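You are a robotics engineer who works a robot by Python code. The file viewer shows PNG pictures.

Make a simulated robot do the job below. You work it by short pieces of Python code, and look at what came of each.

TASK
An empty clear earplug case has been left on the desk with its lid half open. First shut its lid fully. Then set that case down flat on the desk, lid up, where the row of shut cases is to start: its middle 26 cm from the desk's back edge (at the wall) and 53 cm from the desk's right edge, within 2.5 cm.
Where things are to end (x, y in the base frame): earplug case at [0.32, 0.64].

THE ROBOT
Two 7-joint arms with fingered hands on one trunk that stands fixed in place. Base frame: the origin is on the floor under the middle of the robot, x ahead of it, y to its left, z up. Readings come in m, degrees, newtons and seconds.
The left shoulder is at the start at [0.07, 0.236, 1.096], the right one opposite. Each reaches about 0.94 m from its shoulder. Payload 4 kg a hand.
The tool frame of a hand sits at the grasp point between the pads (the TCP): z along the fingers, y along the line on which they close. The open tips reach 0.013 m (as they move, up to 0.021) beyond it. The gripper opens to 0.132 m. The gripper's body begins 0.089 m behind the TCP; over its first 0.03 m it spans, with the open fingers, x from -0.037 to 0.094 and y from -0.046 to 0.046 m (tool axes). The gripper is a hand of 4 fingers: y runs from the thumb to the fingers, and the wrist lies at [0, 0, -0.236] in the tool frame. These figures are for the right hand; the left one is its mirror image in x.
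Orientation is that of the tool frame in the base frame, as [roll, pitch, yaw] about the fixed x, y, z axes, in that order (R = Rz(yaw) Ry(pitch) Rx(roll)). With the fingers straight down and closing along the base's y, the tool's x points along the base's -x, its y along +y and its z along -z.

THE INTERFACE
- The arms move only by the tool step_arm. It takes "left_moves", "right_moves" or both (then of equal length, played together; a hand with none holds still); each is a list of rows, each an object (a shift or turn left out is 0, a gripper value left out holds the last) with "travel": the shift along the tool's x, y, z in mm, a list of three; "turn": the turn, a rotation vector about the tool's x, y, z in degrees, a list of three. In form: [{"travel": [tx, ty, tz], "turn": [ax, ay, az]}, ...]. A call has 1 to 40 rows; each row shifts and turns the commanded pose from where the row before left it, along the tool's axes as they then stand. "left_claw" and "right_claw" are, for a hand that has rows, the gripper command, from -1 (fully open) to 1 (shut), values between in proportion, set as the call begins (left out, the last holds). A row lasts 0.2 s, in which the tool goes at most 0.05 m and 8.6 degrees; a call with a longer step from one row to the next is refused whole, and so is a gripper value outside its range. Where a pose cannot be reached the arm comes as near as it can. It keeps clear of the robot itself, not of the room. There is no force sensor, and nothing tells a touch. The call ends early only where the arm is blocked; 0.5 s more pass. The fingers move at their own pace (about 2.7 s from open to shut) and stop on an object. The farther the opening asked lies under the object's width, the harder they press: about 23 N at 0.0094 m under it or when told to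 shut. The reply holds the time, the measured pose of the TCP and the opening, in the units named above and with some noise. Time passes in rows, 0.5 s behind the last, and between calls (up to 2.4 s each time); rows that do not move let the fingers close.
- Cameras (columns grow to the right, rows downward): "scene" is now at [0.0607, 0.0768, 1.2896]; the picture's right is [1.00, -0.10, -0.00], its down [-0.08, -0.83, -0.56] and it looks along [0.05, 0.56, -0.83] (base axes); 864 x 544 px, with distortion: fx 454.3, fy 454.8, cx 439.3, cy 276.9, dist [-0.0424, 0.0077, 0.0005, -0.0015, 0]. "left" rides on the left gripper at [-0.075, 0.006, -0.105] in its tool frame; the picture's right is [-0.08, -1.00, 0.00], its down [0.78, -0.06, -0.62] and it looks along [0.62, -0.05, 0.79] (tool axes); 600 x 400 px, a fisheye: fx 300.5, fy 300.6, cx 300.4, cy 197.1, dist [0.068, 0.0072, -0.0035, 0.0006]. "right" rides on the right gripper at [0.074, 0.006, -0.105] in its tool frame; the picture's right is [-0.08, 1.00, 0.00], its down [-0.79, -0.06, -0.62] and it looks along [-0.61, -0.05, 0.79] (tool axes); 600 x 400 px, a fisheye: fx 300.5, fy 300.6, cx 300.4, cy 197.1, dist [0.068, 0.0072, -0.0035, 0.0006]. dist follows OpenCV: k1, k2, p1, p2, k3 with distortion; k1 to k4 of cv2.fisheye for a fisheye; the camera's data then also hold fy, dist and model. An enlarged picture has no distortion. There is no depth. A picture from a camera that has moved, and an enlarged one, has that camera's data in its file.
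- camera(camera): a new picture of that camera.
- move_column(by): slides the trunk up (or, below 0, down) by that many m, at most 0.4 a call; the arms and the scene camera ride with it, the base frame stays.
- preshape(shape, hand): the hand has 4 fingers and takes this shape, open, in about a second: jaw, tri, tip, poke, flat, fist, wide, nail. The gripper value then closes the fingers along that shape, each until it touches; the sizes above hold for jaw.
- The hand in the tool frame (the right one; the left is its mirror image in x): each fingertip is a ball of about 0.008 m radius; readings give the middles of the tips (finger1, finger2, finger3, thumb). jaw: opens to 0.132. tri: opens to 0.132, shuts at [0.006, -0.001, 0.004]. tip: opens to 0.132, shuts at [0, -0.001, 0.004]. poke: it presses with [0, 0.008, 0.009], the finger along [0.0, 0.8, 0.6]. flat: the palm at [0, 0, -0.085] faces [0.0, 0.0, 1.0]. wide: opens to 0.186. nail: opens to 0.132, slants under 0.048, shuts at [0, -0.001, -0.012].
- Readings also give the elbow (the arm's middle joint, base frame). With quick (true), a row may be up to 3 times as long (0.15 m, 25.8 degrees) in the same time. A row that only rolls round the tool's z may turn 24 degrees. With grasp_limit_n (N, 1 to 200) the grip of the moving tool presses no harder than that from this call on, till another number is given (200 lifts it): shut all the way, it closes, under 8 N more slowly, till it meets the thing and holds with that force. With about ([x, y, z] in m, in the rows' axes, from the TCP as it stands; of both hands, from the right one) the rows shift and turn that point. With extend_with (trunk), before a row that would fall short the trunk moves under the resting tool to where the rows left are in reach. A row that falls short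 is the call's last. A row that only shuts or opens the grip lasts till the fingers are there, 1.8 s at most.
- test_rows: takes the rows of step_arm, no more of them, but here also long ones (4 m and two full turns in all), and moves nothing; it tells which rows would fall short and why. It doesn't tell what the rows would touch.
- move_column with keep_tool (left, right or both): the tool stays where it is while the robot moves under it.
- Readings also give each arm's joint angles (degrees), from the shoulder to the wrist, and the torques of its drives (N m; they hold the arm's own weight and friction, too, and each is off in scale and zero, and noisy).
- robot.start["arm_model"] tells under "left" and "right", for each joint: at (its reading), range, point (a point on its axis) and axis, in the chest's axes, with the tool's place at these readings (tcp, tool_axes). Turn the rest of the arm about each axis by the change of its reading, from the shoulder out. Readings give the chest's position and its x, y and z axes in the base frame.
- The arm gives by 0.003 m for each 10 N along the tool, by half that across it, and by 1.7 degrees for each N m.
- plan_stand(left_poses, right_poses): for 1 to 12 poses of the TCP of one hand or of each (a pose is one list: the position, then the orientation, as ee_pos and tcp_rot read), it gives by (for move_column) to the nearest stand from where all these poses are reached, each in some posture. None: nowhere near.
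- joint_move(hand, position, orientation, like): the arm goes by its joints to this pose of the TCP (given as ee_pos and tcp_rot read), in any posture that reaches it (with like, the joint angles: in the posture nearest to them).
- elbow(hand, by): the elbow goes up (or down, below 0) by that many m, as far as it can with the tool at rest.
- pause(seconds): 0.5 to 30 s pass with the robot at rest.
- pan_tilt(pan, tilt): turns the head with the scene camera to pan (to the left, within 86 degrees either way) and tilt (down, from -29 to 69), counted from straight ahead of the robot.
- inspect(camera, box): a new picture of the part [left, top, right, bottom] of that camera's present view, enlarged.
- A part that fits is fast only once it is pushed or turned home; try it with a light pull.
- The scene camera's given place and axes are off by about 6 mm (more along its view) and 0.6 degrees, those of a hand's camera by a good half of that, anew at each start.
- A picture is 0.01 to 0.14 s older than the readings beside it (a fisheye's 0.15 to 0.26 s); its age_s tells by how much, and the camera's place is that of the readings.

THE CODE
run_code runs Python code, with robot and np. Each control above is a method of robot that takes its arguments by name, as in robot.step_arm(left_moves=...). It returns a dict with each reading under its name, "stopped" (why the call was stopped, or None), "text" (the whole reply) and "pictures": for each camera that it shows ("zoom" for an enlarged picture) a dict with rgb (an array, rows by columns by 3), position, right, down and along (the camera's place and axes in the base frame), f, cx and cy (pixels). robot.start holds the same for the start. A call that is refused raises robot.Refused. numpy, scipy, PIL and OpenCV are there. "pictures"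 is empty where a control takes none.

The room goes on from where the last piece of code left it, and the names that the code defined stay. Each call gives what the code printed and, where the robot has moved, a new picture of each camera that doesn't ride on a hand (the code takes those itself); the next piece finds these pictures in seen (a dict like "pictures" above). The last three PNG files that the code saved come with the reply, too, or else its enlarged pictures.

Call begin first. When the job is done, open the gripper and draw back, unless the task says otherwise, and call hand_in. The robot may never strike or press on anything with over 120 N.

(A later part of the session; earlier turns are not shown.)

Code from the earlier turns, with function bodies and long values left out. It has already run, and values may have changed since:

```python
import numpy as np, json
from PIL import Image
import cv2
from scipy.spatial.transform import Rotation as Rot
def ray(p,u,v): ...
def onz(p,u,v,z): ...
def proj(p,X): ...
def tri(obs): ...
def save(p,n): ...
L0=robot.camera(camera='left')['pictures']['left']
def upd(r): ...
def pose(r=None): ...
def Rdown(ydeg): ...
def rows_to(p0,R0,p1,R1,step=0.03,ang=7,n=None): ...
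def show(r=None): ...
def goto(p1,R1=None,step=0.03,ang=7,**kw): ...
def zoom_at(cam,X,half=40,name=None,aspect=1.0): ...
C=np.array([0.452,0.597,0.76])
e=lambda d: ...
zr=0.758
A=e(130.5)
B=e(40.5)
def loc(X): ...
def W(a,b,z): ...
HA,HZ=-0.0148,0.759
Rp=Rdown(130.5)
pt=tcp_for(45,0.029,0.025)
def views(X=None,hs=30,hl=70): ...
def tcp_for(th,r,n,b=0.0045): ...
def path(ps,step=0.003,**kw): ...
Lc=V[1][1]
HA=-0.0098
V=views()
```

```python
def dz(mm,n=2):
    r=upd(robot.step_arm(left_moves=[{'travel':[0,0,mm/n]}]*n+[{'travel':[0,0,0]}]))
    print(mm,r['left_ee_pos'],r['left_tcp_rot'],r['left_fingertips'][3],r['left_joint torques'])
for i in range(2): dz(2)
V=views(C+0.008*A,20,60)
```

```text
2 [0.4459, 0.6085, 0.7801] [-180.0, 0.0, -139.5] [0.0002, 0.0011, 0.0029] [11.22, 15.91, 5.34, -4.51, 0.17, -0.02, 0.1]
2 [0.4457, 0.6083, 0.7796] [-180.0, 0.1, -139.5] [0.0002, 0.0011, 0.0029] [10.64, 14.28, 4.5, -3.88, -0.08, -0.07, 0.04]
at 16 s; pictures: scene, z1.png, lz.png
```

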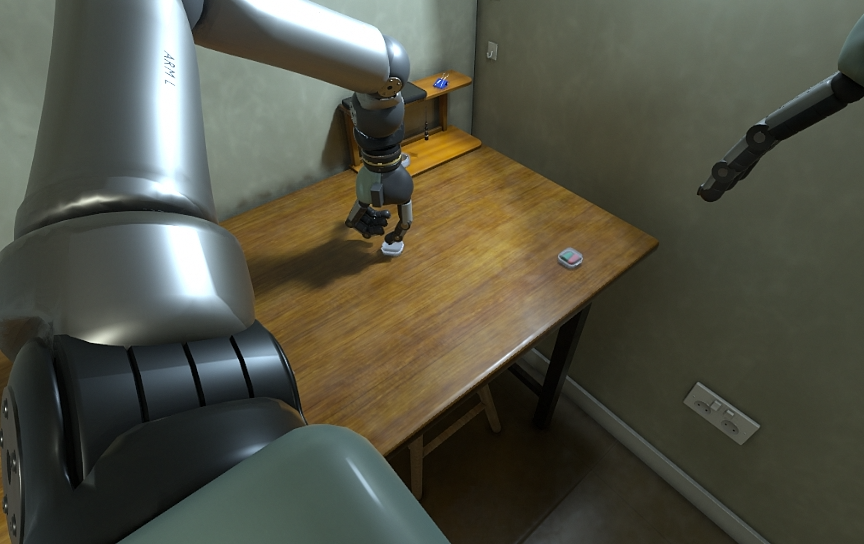

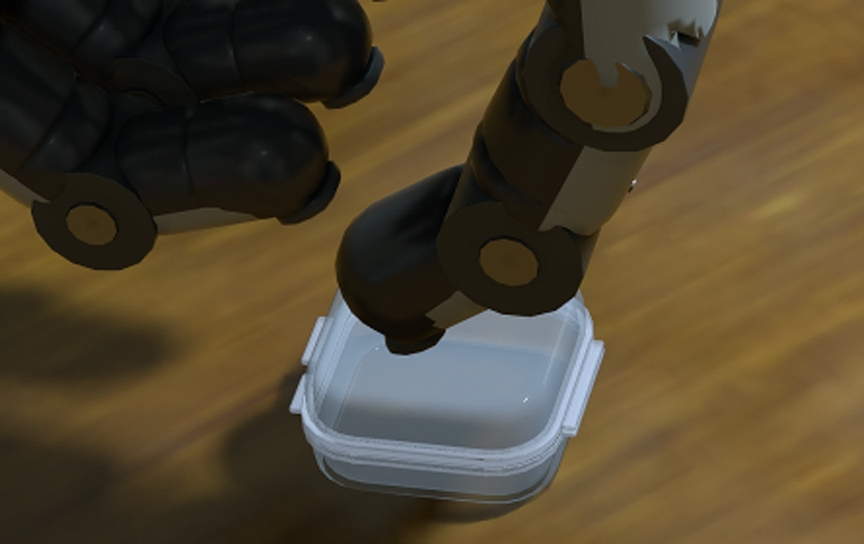

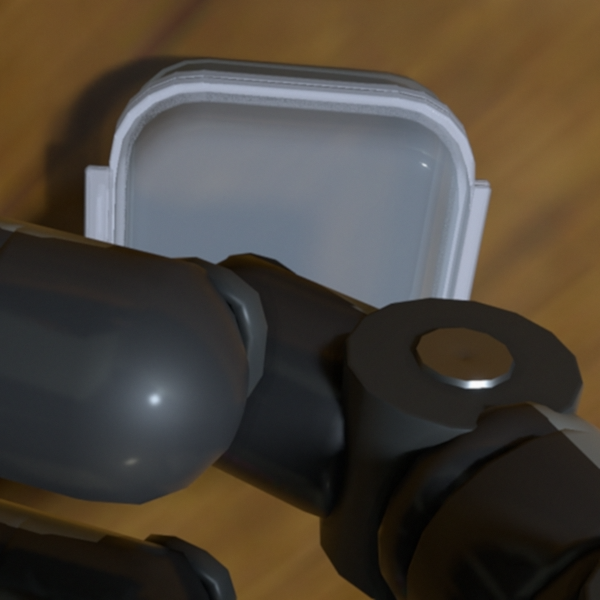

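```python
Vprev=V
for i in range(2): dz(1,1)
V=views(C+0.008*A,20,60)
```

```text
1 [0.4452, 0.6076, 0.7795] [-180.0, 0.1, -139.5] [0.0002, 0.0011, 0.0029] [10.32, 14.22, 4.23, -3.01, 0.1, 0.02, 0.07]
1 [0.4454, 0.6079, 0.7795] [-180.0, 0.1, -139.5] [0.0002, 0.0011, 0.0029] [8.74, 13.41, 3.98, -3.47, 0.28, -0.19, 0.04]
at 18 s; pictures: scene, z1.png, lz.png
```

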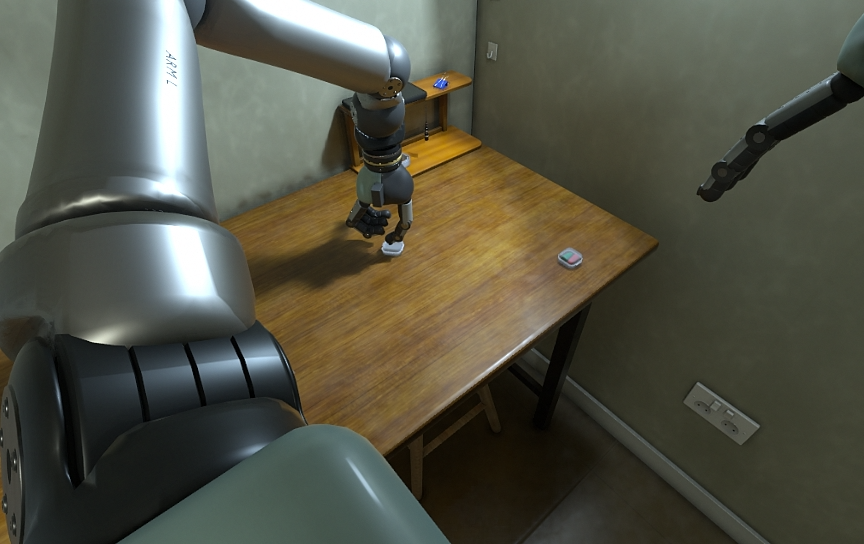

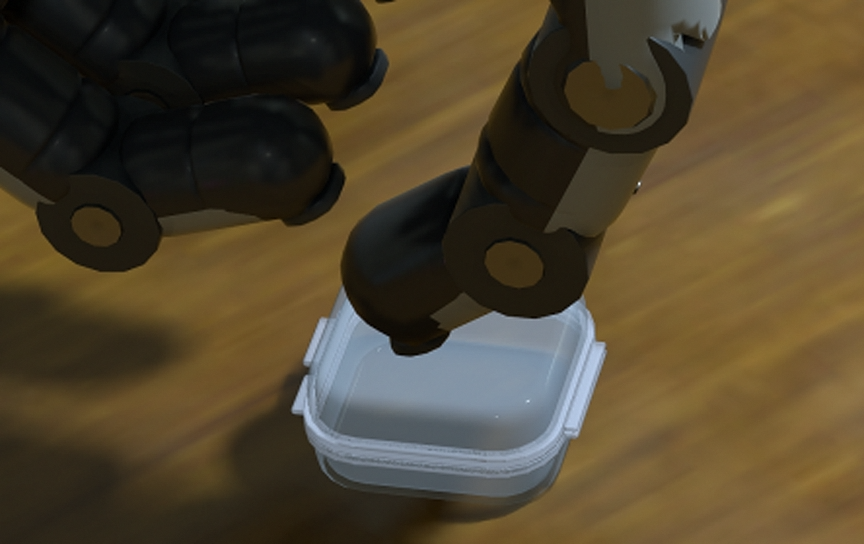

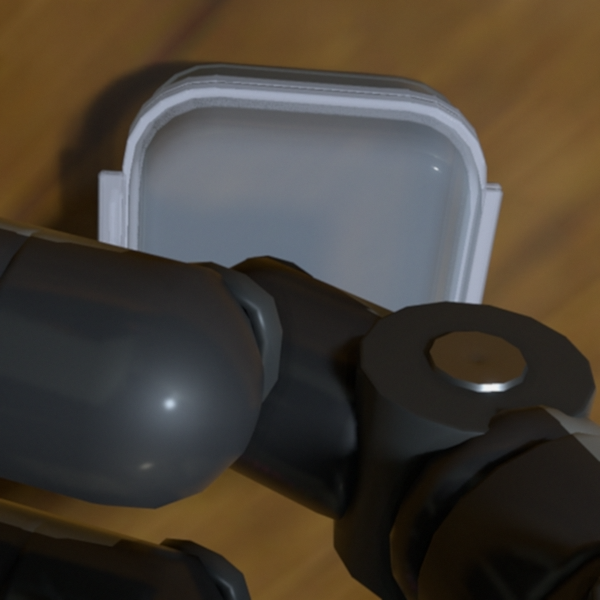

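```python
dz(-6,3)
goto(pose()[0]+[0,0,0.04],Rp,step=0.01)
upd(robot.preshape(shape='jaw',hand='left'))
goto(W(0.01,0.075,0.79),Rp,step=0.02)
upd(robot.pause(seconds=0.5)); show()
V=views(C+0.008*A+0.004*B,20,50)
```

```text
-6 [0.4447, 0.6083, 0.7835] [179.9, 0.0, -139.5] [0.0002, -0.0033, 0.0063] [11.57, 15.37, 5.25, -3.63, 0.12, 0.01, 0.07]
time 26.0
left_ee_pos [0.5016, 0.6512, 0.791]
left_tcp_rot [-180.0, 0.0, -139.5]
left_gripper_width 0.1321
left_fingertips [[-0.0232, 0.0733, 0.0047], [0.0002, 0.0734, 0.005], [0.0234, 0.0738, 0.0049], [0.0004, -0.0749, 0.0035]]
left_joint angles [-48.6, 127.3, 5.2, 68.7, -49.3, 38.7, -127.2]
left_joint torques [15.83, 12.25, 3.76, -5.66, 0.01, -0.08, 0.05]
at 26 s; pictures: scene, z1.png, lz.png
```

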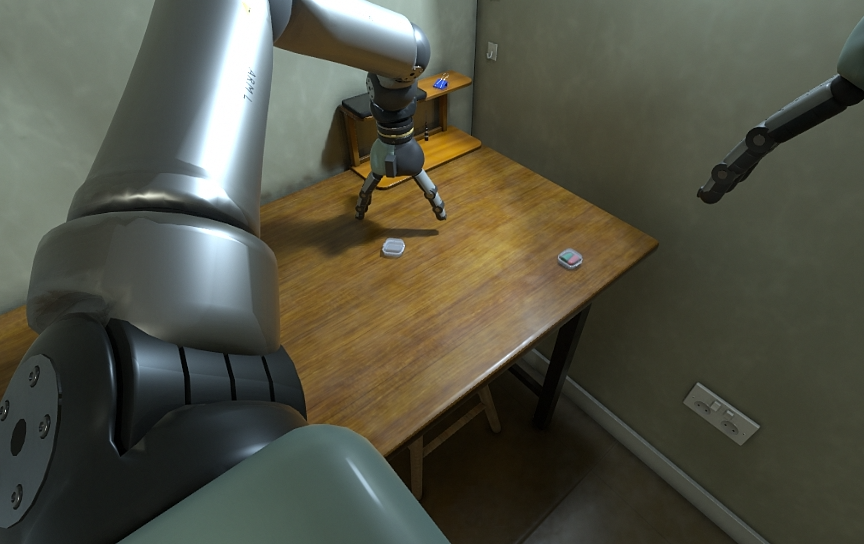

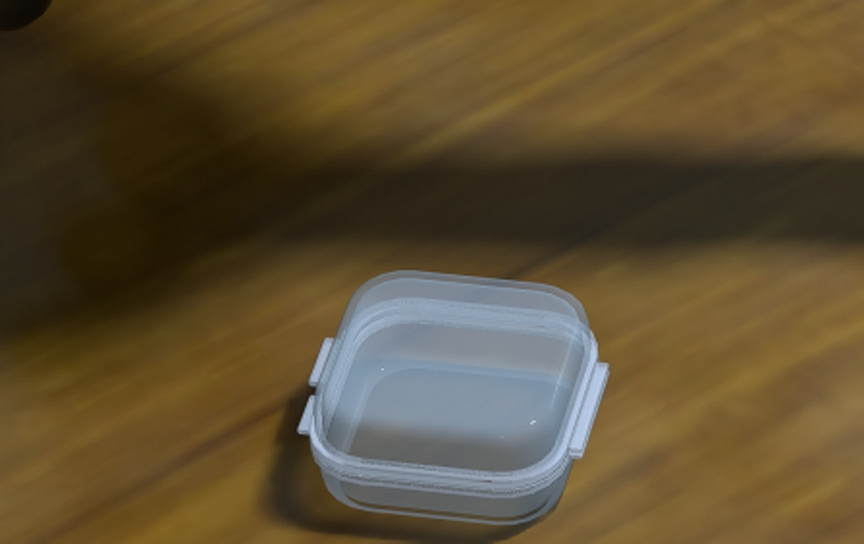

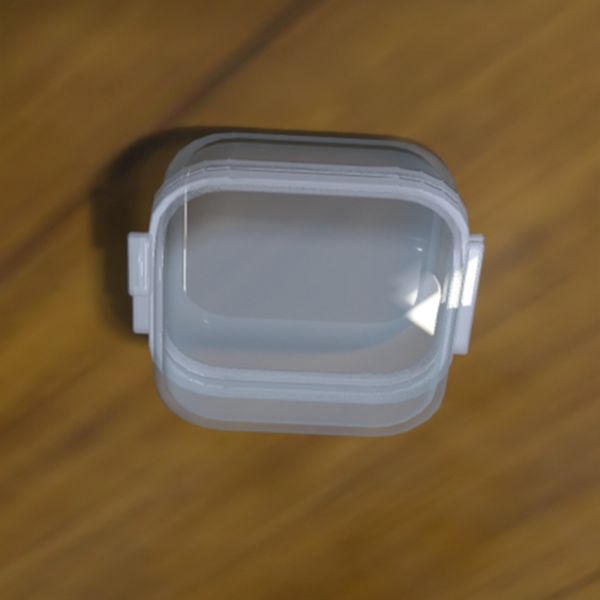

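```python
Cc=W(0.009,0.005,0.758)
L5z=V[1][1]
for uv in [(150,260),(468,270),(300,178),(300,385)]: print(loc(onz(L5z,*uv,0.759)))
a=zoom_at('left',Cc,22,'a.png',1.6)
# tilt hand so that camera looks more level: fingers swing toward -B
Rt=Rp*Rot.from_rotvec([0,np.radians(25),0])
p1=W(0.009,0.07,0.79)
p0,R0=pose()
print(Rt.as_matrix(), p1+Rt.apply([-0.075,0.006,-0.105]), p1+Rt.apply([0,0,-0.236]))
print(robot.test_rows(left_moves=rows_to(p0,R0,p1,Rt))['text'])
```

```text
[0.0254 0.0075 0.759 ]
[-0.0103  0.0087  0.759 ]
[0.0094 0.0213 0.759 ]
[ 0.0074 -0.0122  0.759 ]
[[-0.6892 -0.6494 -0.3214]
 [-0.5886  0.7604 -0.2745]
 [ 0.4226 -0.     -0.9063]] [0.5809 0.7268 0.8535] [0.5752 0.7141 1.0039]
left hand would fall short: row 4 (row 4: joint 1 at its end (1 is at the shoulder); short by 0.001 m and 5.0 degrees; another posture of the arm reaches the last pose; with extend_with the robot looks for a place from which the rows are in reach)
left fingertips at the last pose, as now bent (base frame): [[0.465, 0.718, 0.776], [0.449, 0.705, 0.786], [0.433, 0.691, 0.795], [0.547, 0.592, 0.787]]
at 26 s; pictures: scene, a.png
```

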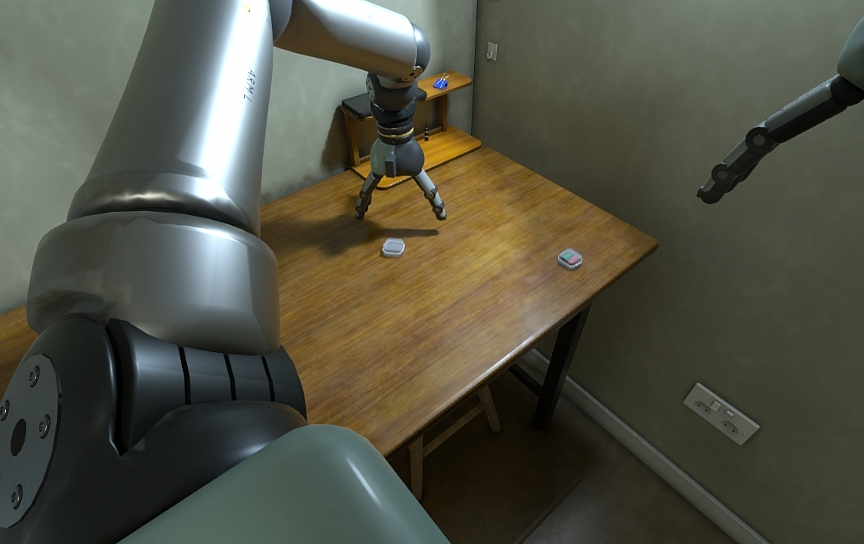

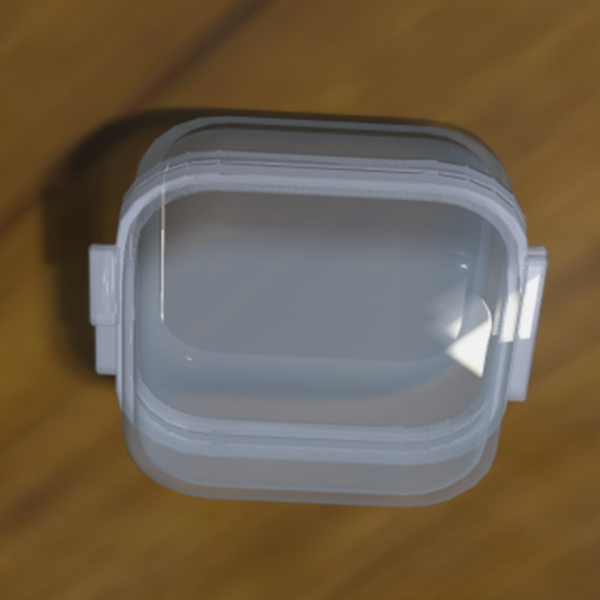

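```python
def rect(p,f,xs,ys):
    G=np.array([[f(x,y) for x in xs] for y in ys]).reshape(-1,3)
    uv=proj(p,G).reshape(len(ys),len(xs),2).astype(np.float32)
    return cv2.remap(p['rgb'],uv[...,0],uv[...,1],cv2.INTER_CUBIC)
xs=np.linspace(0.032,-0.016,480); ys=np.linspace(0.766,0.750,400)
im=rect(a[1],lambda x,y:W(x,0.0215,y),xs,ys)
im=cv2.resize(im,(1200,800),interpolation=cv2.INTER_CUBIC)
g=im.astype(float); g=np.clip((g-70)*2.4,0,255).astype(np.uint8)
Image.fromarray(g).save('seam.png')
```

```text
at 26 s; pictures: seam.png
```

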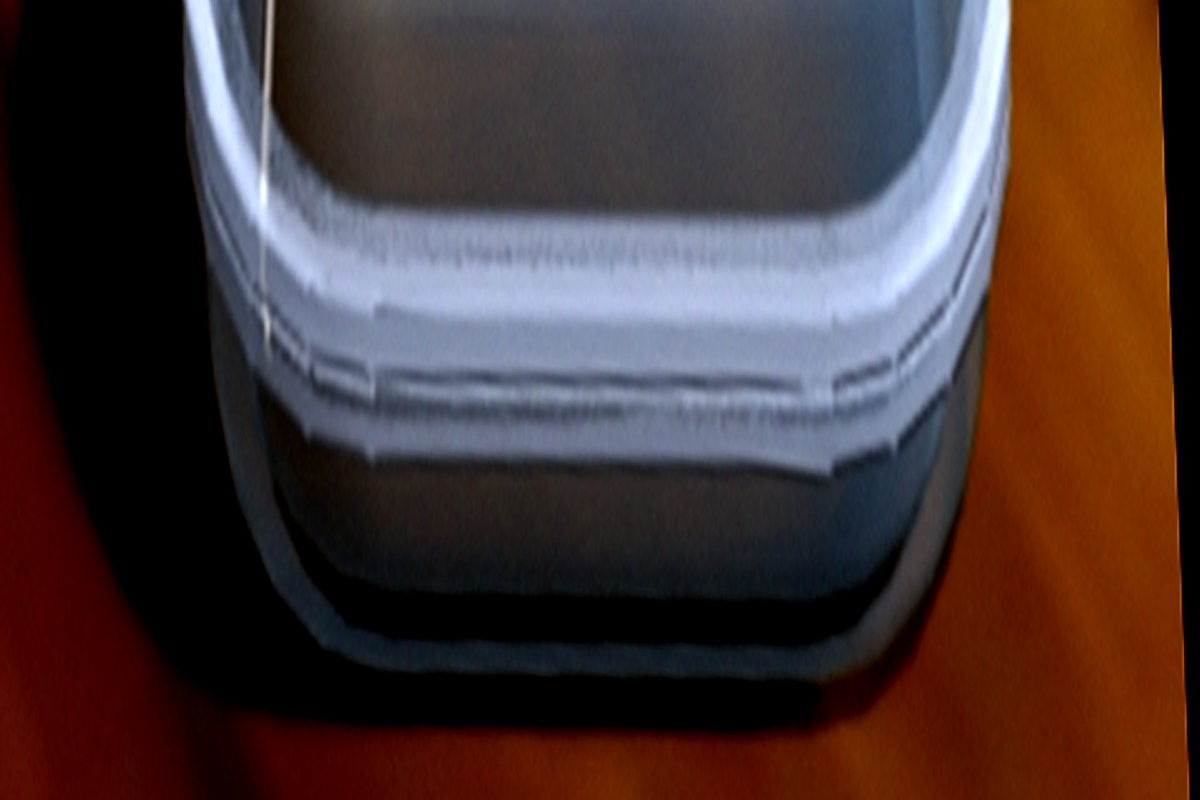

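```python
print('bag',[onz(L0,*uv,0.75) for uv in [(195,236),(272,234),(279,300),(220,300)]])
Cc=W(0.0078,0.0045,0.758); print(Cc)
Rg=Rdown(220.5)
goto(Cc+[0,0,0.08],Rp)
p0,R0=pose()
print(robot.test_rows(left_moves=rows_to(p0,R0,p0,Rg))['text'])
goto(Cc+[0,0,0.08],Rg)
upd(robot.preshape(shape='tip',hand='left')); show()
upd(robot.step_arm(left_moves=[{'travel':[0,0,0]}]*4,left_claw=0.1)); upd(robot.pause(seconds=1)); show()
V=views(Cc,60,60); save(V[1][0],'l.png')
```

```text
bag [array([0.169, 0.604, 0.75 ]), array([0.1856, 0.4832, 0.75  ]), array([0.005 , 0.4675, 0.75  ]), array([-0.0108,  0.584 ,  0.75  ])]
[0.4504 0.6059 0.758 ]
every row is in reach
left fingertips at the last pose, as now bent (base frame): [[0.379, 0.575, 0.833], [0.394, 0.558, 0.833], [0.409, 0.54, 0.833], [0.507, 0.655, 0.834]]
time 30.8
left_ee_pos [0.4503, 0.6066, 0.8391]
left_tcp_rot [179.9, 0.1, -49.3]
left_gripper_width 0.1318
left_fingertips [[-0.0232, 0.0989, -0.0106], [0.0002, 0.0734, 0.005], [0.0232, 0.0995, -0.0104], [-0.0001, -0.0756, 0.0035]]
left_joint angles [-28.3, 116.0, 10.0, 85.4, -70.9, 24.2, -41.0]
left_joint torques [11.98, 17.13, 6.79, -3.91, 0.03, 0.02, 0.06]
time 34.3
left_ee_pos [0.4503, 0.6066, 0.8391]
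left_tcp_rot [179.9, 0.1, -49.3]
left_gripper_width 0.0598
left_fingertips [[-0.0225, 0.1007, -0.0112], [0.0003, 0.0368, 0.0047], [0.0228, 0.1013, -0.0104], [0.0003, -0.0395, 0.004]]
left_joint angles [-28.3, 116.0, 10.0, 85.4, -70.8, 24.2, -41.0]
left_joint torques [12.19, 16.71, 6.69, -3.79, 0.04, 0.02, 0.04]
at 34 s; pictures: scene, z1.png, lz.png, l.png
```

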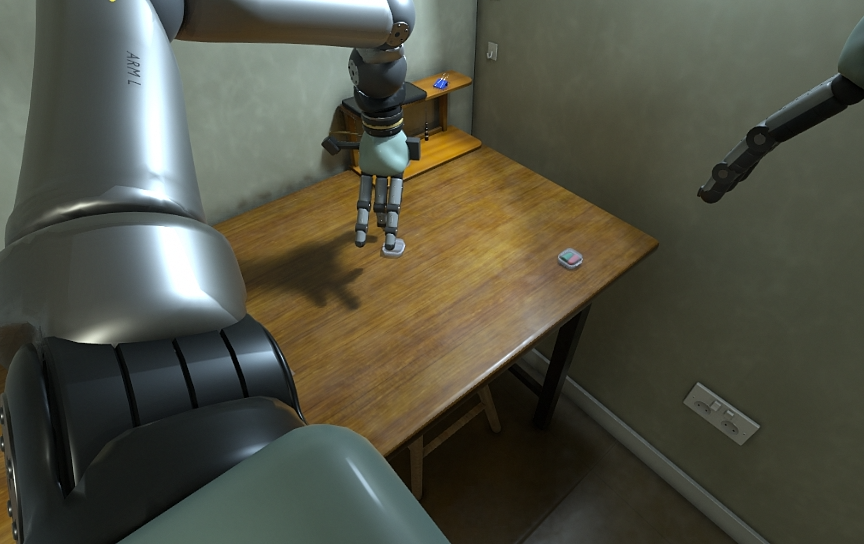

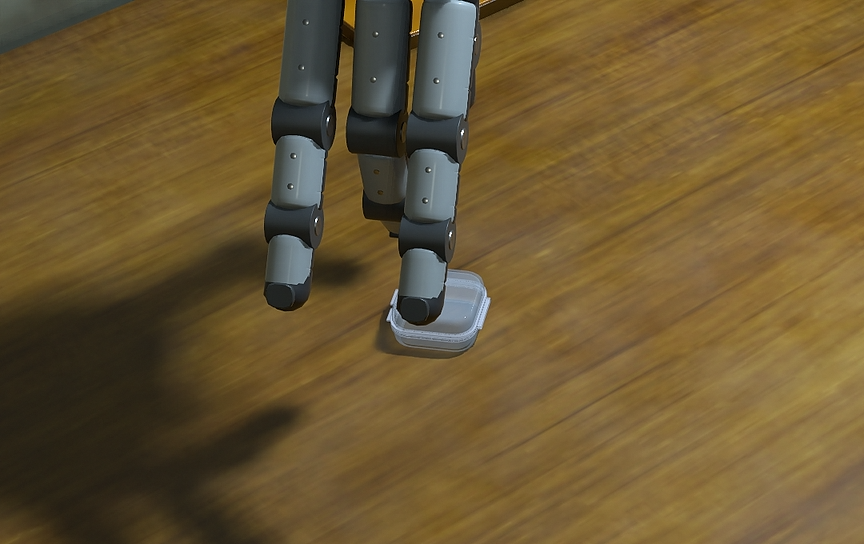

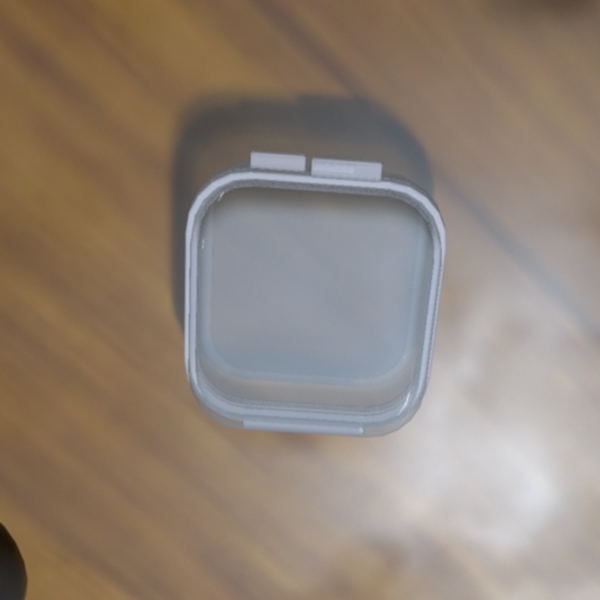

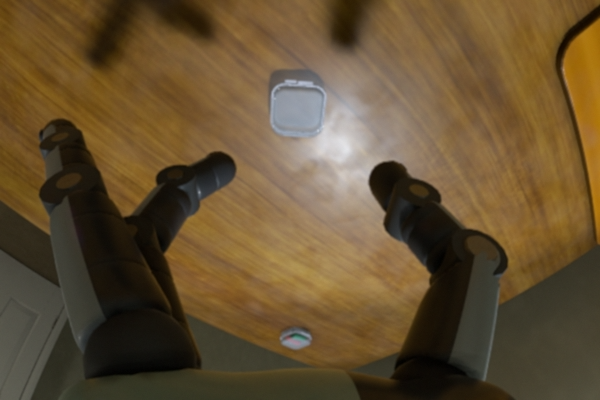

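```python
L6z=V[1][1]
q=[loc(onz(L6z,*uv,0.759)) for uv in [(186,295),(440,305),(315,173),(303,420)]]
print(q, 'centre',(q[2][0]+q[3][0])/2,(q[0][1]+q[1][1])/2)
print(tri([(L6z,381,163),(L5z,129,233)]), tri([(L6z,251,152),(L5z,133,332)]))
ca=((q[2][0]+q[3][0])/2+0.0076)/2; cb=((q[0][1]+q[1][1])/2+0.0045)/2
Cc=W(ca,cb,0.758); print(Cc)
G=Cc.copy(); G[2]=0.78; G+=-0.001*B
goto(G,Rg,step=0.012); show()
V=views(Cc,25,90)
```

```text
[array([ 0.0105, -0.0123,  0.759 ]), array([0.0119, 0.023 , 0.759 ]), array([0.0283, 0.0043, 0.759 ]), array([-0.007 ,  0.0052,  0.759 ])] centre 0.010644236739138085 0.005346811792255711
(array([0.4426, 0.627 , 0.7589]), [0.0014, 0.0014]) (array([0.4298, 0.6157, 0.7579]), [0.0014, 0.0014])
[0.4498 0.6071 0.758 ]
time 35.9
left_ee_pos [0.4507, 0.6068, 0.7798]
left_tcp_rot [179.9, 0.1, -49.3]
left_gripper_width 0.0598
left_fingertips [[-0.0225, 0.1007, -0.0112], [0.0003, 0.0368, 0.0047], [0.0228, 0.1013, -0.0104], [0.0003, -0.0395, 0.004]]
left_joint angles [-36.2, 114.1, 10.9, 85.7, -63.5, 21.1, -38.6]
left_joint torques [12.85, 15.06, 6.31, -3.3, -0.06, -0.04, 0.06]
at 36 s; pictures: scene, z1.png, lz.png
```

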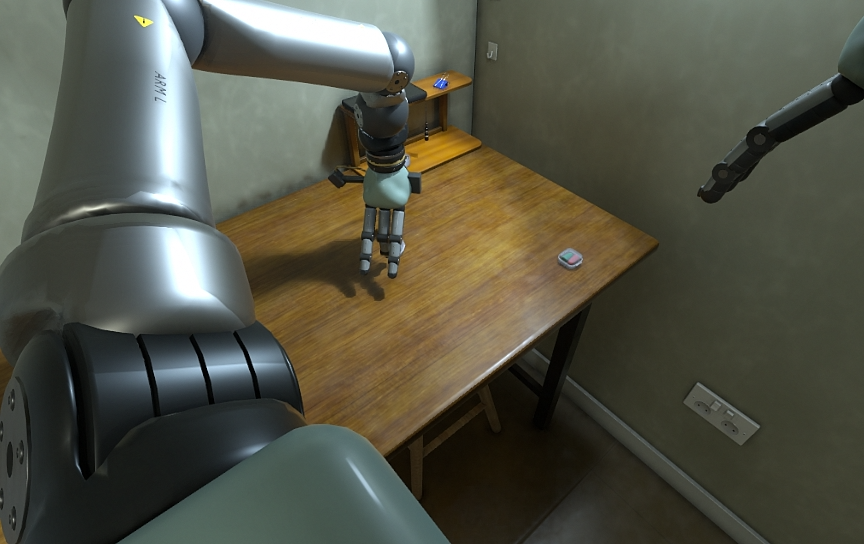

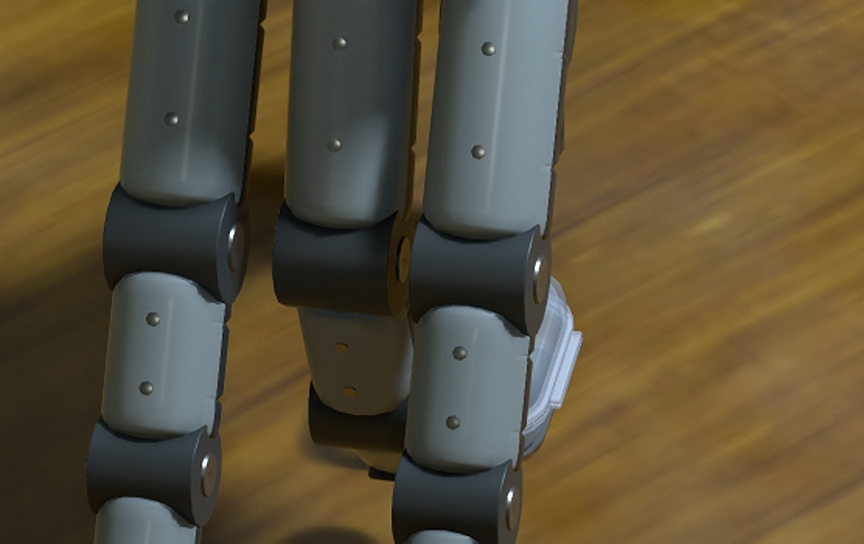

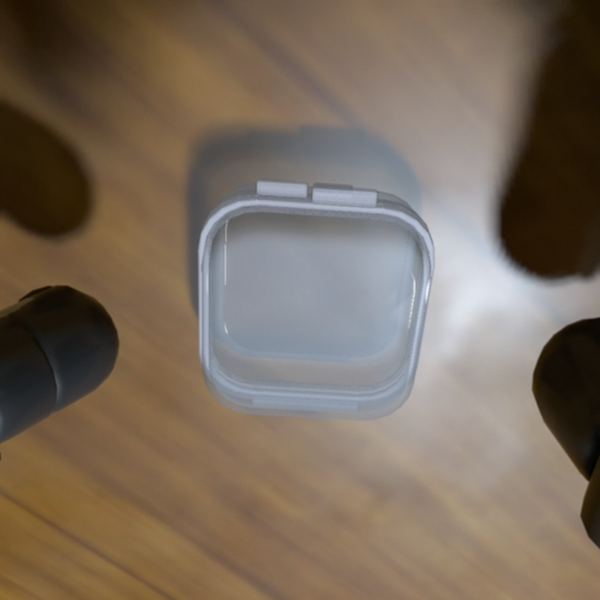

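```python
G[2]=0.765
goto(G,Rg,step=0.004); show()
V=views(Cc,25,90); save(V[1][1],'pre.png')
upd(robot.step_arm(left_moves=[{'travel':[0,0,0]}]*5,left_claw=1,grasp_limit_n=6)); upd(robot.pause(seconds=1.5)); show()
b=zoom_at('left',Cc,90,'lz.png')
```

```text
time 37.0
left_ee_pos [0.4497, 0.6061, 0.7641]
left_tcp_rot [-179.8, -0.2, -49.7]
left_gripper_width 0.0598
left_fingertips [[-0.0225, 0.1007, -0.0112], [0.0003, 0.0368, 0.0047], [0.0228, 0.1013, -0.0104], [0.0003, -0.0395, 0.004]]
left_joint angles [-37.4, 113.2, 10.7, 86.2, -61.7, 19.9, -38.5]
left_joint torques [12.57, 14.87, 6.32, -3.26, -0.04, 0.09, 0.01]
time 41.1
left_ee_pos [0.4498, 0.6061, 0.764]
left_tcp_rot [-179.8, -0.2, -49.7]
left_gripper_width 0.0321
left_fingertips [[-0.0223, 0.0831, 0.0015], [-0.0003, 0.0225, 0.005], [0.0231, 0.0779, 0.004], [-0.0005, -0.0264, 0.0026]]
left_joint angles [-37.5, 113.2, 10.8, 86.1, -61.6, 19.9, -38.5]
left_joint torques [12.31, 15.42, 6.29, -3.5, 0.06, 0.02, 0.08]
at 41 s; pictures: scene, z1.png, pre.png, lz.png
```

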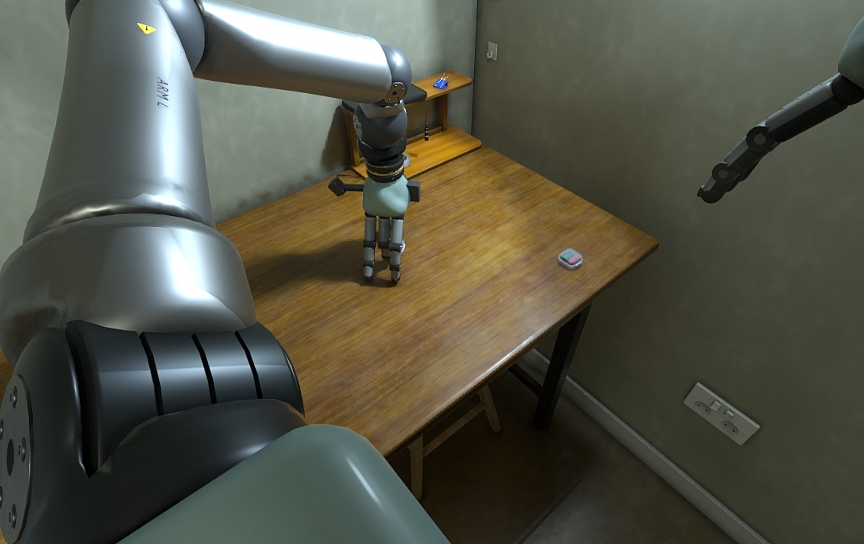

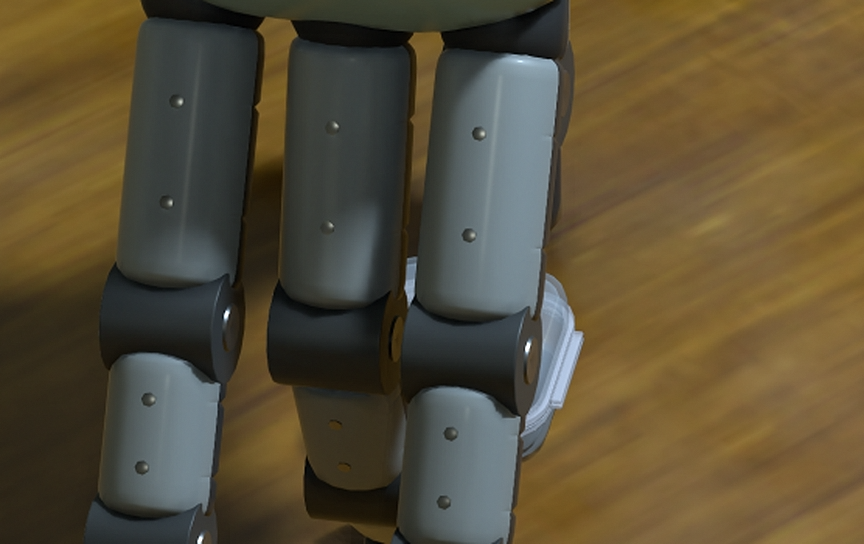

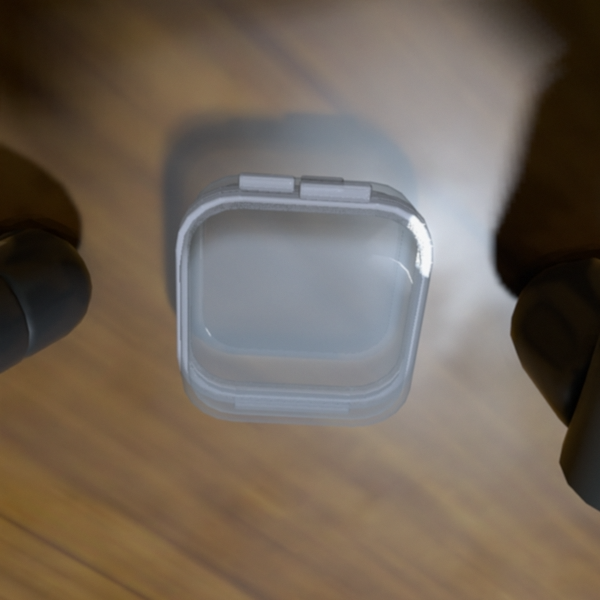

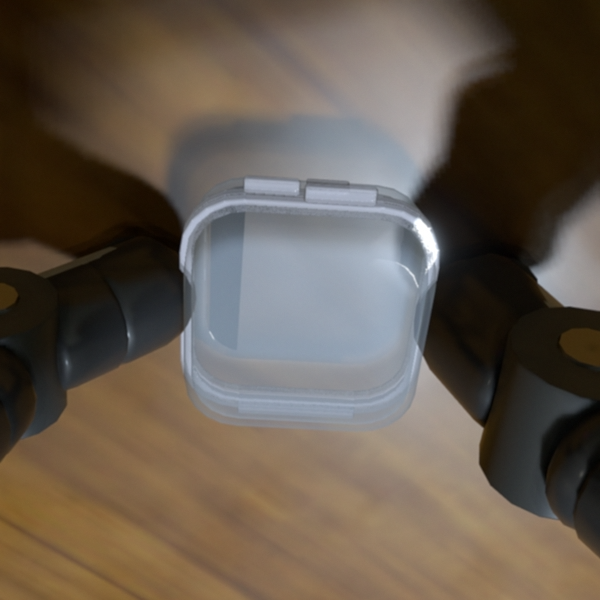

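```python
Hg=b[1]; pg,Rg0=pose()
upd(robot.step_arm(left_moves=[{'travel':[0,0,-3]}]*3+[{'travel':[0,0,-7]}]*3+[{'travel':[0,0,0]}])); show()
p,R=pose()
b=zoom_at('left',p+[0,0,-0.006],90,'lz.png'); save(b[0],'l.png')
T=np.array([0.32,0.64,0.75])
for yd in (220.5,270,180):
    print(yd,robot.test_rows(left_moves=rows_to(p,R,np.array([0.32,0.64,0.794]),Rdown(yd),0.015,4)+[{'travel':[0,0,30]}])['text'])
```

```text
time 42.8
left_ee_pos [0.4481, 0.6068, 0.7945]
left_tcp_rot [-179.8, -0.2, -49.7]
left_gripper_width 0.0321
left_fingertips [[-0.0223, 0.0831, 0.0015], [-0.0003, 0.0225, 0.005], [0.0231, 0.0779, 0.004], [-0.0005, -0.0264, 0.0026]]
left_joint angles [-32.7, 114.0, 9.6, 86.5, -65.3, 21.3, -39.4]
left_joint torques [11.56, 16.71, 6.83, -3.83, 0.14, 0.1, 0.04]
220.5 every row is in reach
left fingertips at the last pose, as now bent (base frame): [[0.242, 0.603, 0.762], [0.303, 0.625, 0.759], [0.276, 0.572, 0.76], [0.34, 0.657, 0.761]]
270 every row is in reach
left fingertips at the last pose, as now bent (base frame): [[0.297, 0.557, 0.762], [0.32, 0.617, 0.759], [0.343, 0.562, 0.76], [0.32, 0.666, 0.761]]
180 every row is in reach
left fingertips at the last pose, as now bent (base frame): [[0.237, 0.663, 0.762], [0.297, 0.64, 0.759], [0.242, 0.617, 0.76], [0.346, 0.64, 0.761]]
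at 43 s; pictures: scene, lz.png, l.png
```

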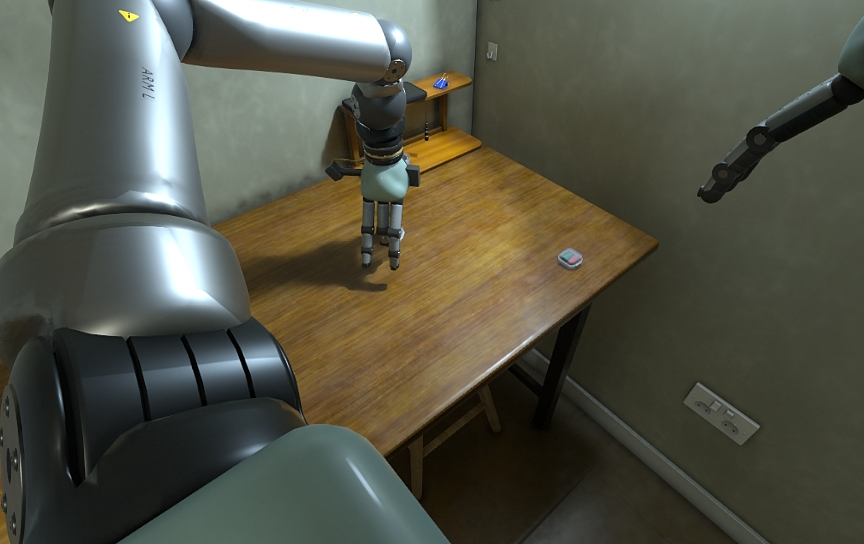

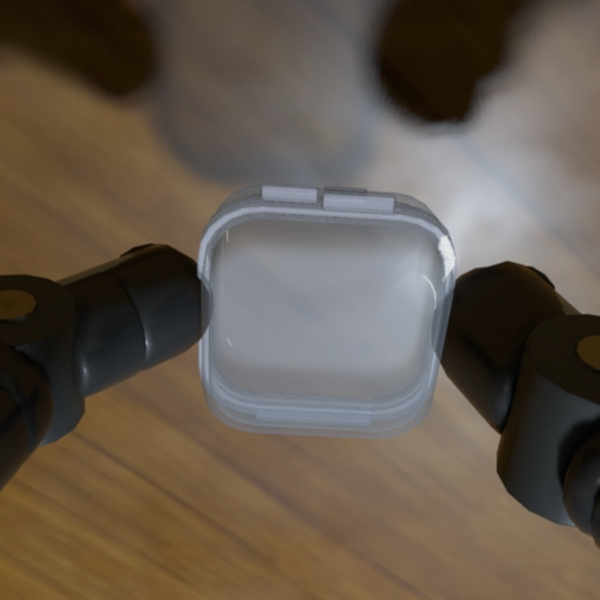

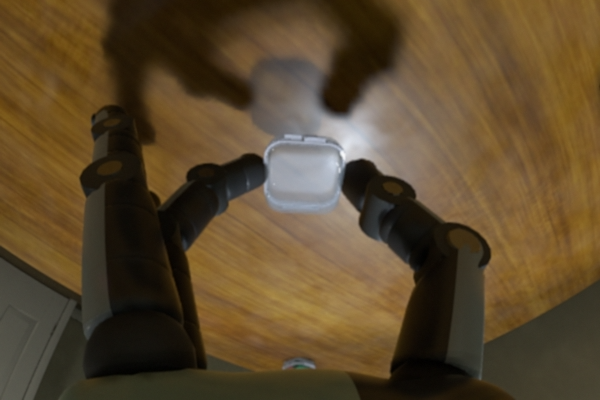

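```python
Rq=Rdown(270)
goto([0.32,0.638,0.795],Rq,step=0.012,ang=4); upd(robot.pause(seconds=0.5)); show()
p,R=pose()
b=zoom_at('left',p+[0,0,-0.006],90,'lz.png'); save(b[0],'l.png')
```

```text
time 46.4
left_ee_pos [0.3214, 0.6387, 0.7948]
left_tcp_rot [179.9, -0.1, -0.2]
left_gripper_width 0.0321
left_fingertips [[-0.0223, 0.0831, 0.0015], [-0.0003, 0.0225, 0.005], [0.0231, 0.0779, 0.004], [-0.0005, -0.0264, 0.0026]]
left_joint angles [17.6, 112.5, -40.4, 100.9, -64.8, 17.1, 3.4]
left_joint torques [5.41, 19.59, 7.15, -3.13, 0.02, 0.04, 0.03]
at 46 s; pictures: scene, lz.png, l.png
```

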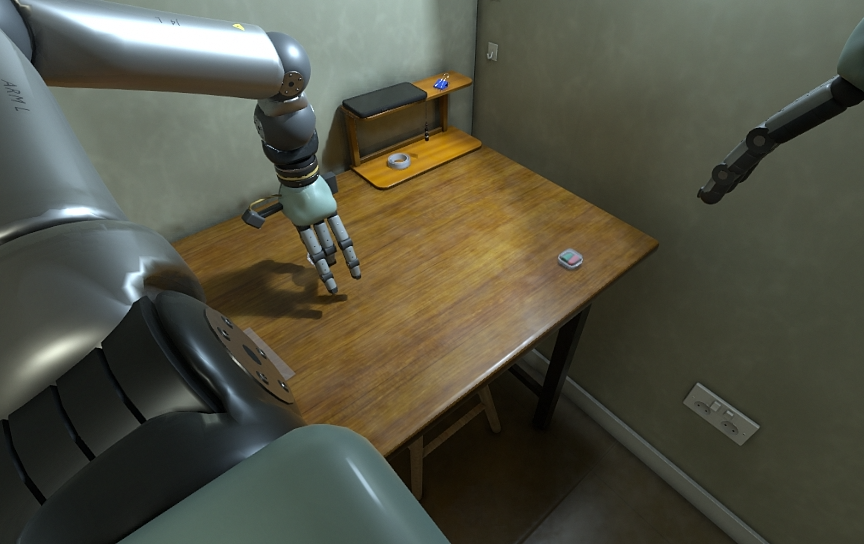

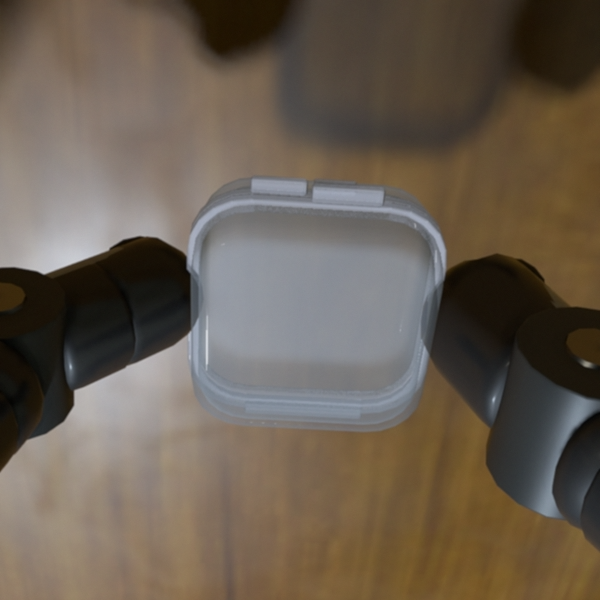

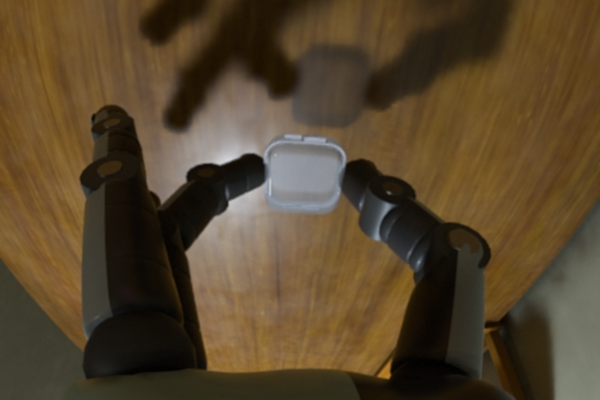

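```python
goto([0.32,0.638,0.770],Rq,step=0.006); show()
goto([0.32,0.638,0.7637],Rq,step=0.002); upd(robot.pause(seconds=0.5)); show()
p,R=pose()
b=zoom_at('left',p+[0,0,-0.006],90,'lz.png')
```

```text
time 47.6
left_ee_pos [0.3176, 0.6378, 0.7695]
left_tcp_rot [179.9, -0.1, -0.2]
left_gripper_width 0.0321
left_fingertips [[-0.0223, 0.0831, 0.0015], [-0.0003, 0.0225, 0.005], [0.0231, 0.0779, 0.004], [-0.0005, -0.0264, 0.0026]]
left_joint angles [17.0, 110.5, -42.5, 100.5, -62.4, 15.0, 3.6]
left_joint torques [5.74, 20.24, 7.3, -3.01, 0.14, -0.03, 0.04]
time 49.2
left_ee_pos [0.3208, 0.637, 0.7644]
left_tcp_rot [-179.9, 0.3, 0.4]
left_gripper_width 0.0323
left_fingertips [[-0.0223, 0.0831, 0.0015], [-0.0003, 0.0225, 0.005], [0.0231, 0.0779, 0.004], [-0.0005, -0.0264, 0.0026]]
left_joint angles [16.2, 109.4, -41.6, 100.1, -63.1, 14.0, 4.2]
left_joint torques [5.69, 19.35, 6.02, -2.49, -0.09, 0.12, 0.06]
at 49 s; pictures: scene, lz.png
```

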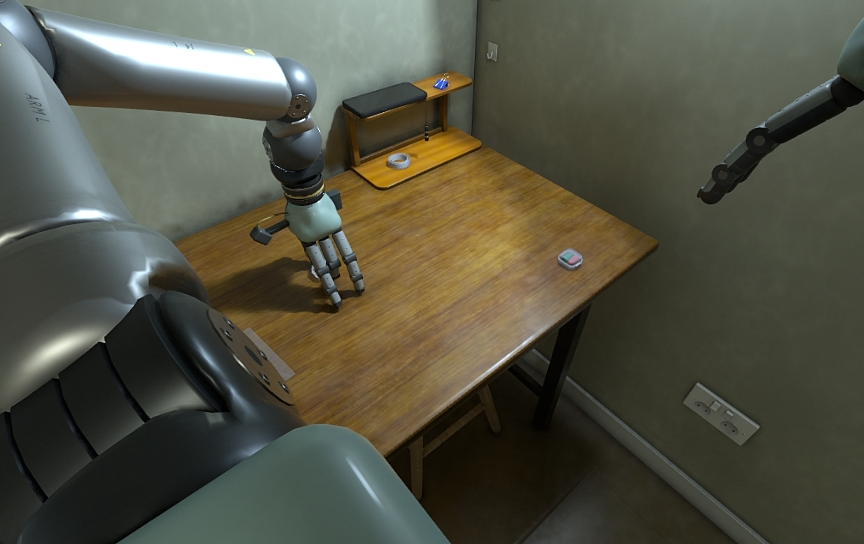

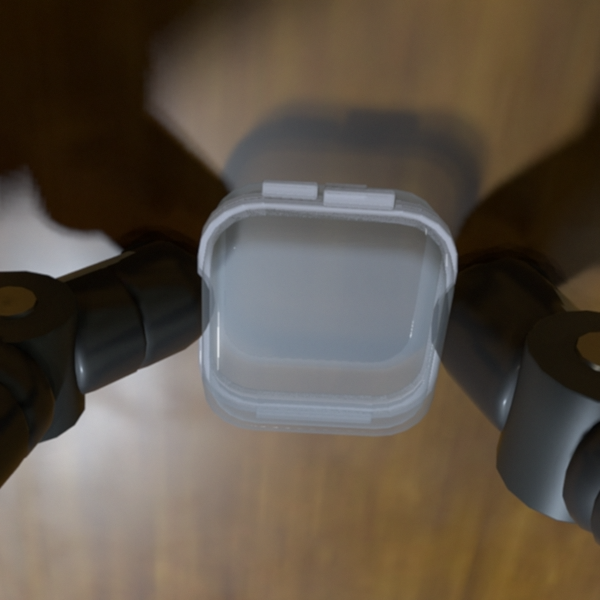

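```python
upd(robot.step_arm(left_moves=[{'travel':[0,0,0]}]*4,left_claw=0.0)); upd(robot.pause(seconds=1.0)); show()
upd(robot.step_arm(left_moves=[{'travel':[0,0,-5]}]*4+[{'travel':[0,0,-15]}]*3)); upd(robot.pause(seconds=0.5)); show()
T=np.array([0.32,0.64,0.758])
b=zoom_at('left',T,55,'lz.png'); E1=b[1]
```

```text
time 53.1
left_ee_pos [0.3208, 0.6372, 0.765]
left_tcp_rot [179.9, 0.3, 0.3]
left_gripper_width 0.0665
left_fingertips [[-0.0227, 0.1029, -0.0126], [0.0007, 0.0422, 0.0056], [0.0229, 0.1026, -0.0124], [0.0001, -0.0417, 0.0032]]
left_joint angles [16.1, 109.4, -41.4, 99.9, -63.2, 14.2, 4.0]
left_joint torques [5.36, 18.25, 6.25, -2.56, 0.09, 0.04, 0.07]
time 55.4
left_ee_pos [0.3202, 0.6372, 0.8274]
left_tcp_rot [-179.9, 0.3, 0.4]
left_gripper_width 0.0663
left_fingertips [[-0.0227, 0.1029, -0.0126], [-0.0004, 0.0408, 0.006], [0.0229, 0.1026, -0.0124], [0.0001, -0.0417, 0.0032]]
left_joint angles [17.9, 114.9, -37.0, 101.2, -68.6, 19.6, 3.6]
left_joint torques [5.57, 18.98, 6.95, -3.25, 0.06, 0.03, 0.06]
at 55 s; pictures: scene, lz.png
```

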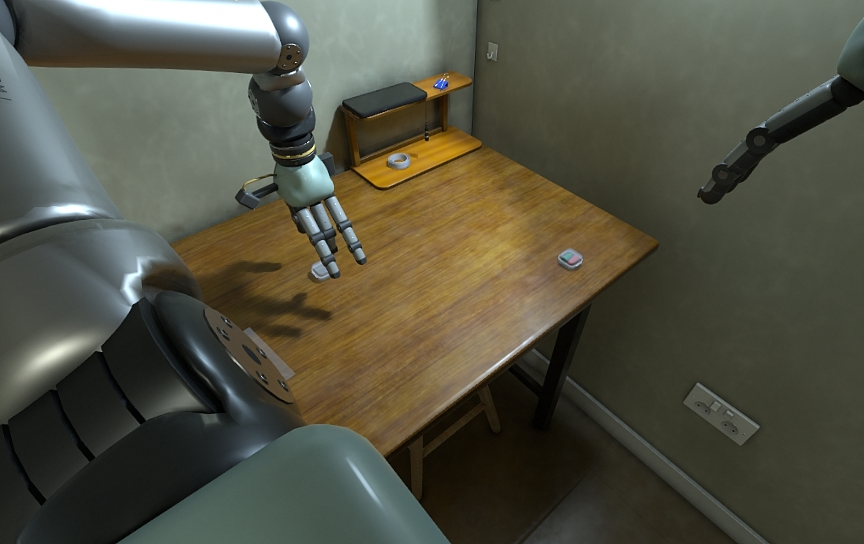

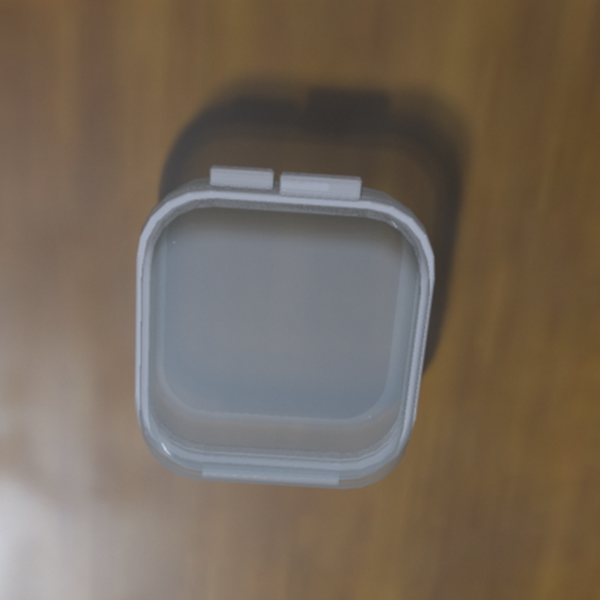

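```python
q=np.array([onz(E1,*uv,0.759) for uv in [(136,325),(430,340),(285,190),(272,472)]]); print(q,q.mean(0))
goto([0.33,0.62,0.90],Rq)
upd(robot.preshape(shape='jaw',hand='left'))
goto([0.43,0.50,0.96],Rdown(230),step=0.02); show()
a,E2=zoom_at('scene',T,17,'z1.png',864/544)
S=a
print('corner',onz(S,658,244,0.747),'back',onz(S,250,211,0.747))
z=robot.inspect(camera='scene',box=[543,242,597,276])['pictures']['zoom']; save(z,'z2.png')
```

```text
[[0.322  0.6201 0.759 ]
 [0.3209 0.6558 0.759 ]
 [0.3044 0.6366 0.759 ]
 [0.3404 0.6381 0.759 ]] [0.3219 0.6376 0.759 ]
time 59.6
left_ee_pos [0.429, 0.4987, 0.9583]
left_tcp_rot [179.8, -0.1, -40.0]
left_gripper_width 0.1315
left_fingertips [[-0.0236, 0.0731, 0.0047], [0.0006, 0.0725, 0.0048], [0.0236, 0.0741, 0.0046], [0.0, -0.0749, 0.0043]]
left_joint angles [-7.6, 134.0, -0.6, 106.0, -65.5, 38.6, -12.6]
left_joint torques [10.68, 13.53, 5.55, -5.51, 0.09, -0.09, 0.02]
corner [0.8387 0.2938 0.747 ] back [0.293  0.8876 0.747 ]
at 60 s; pictures: scene, z1.png, z2.png
```

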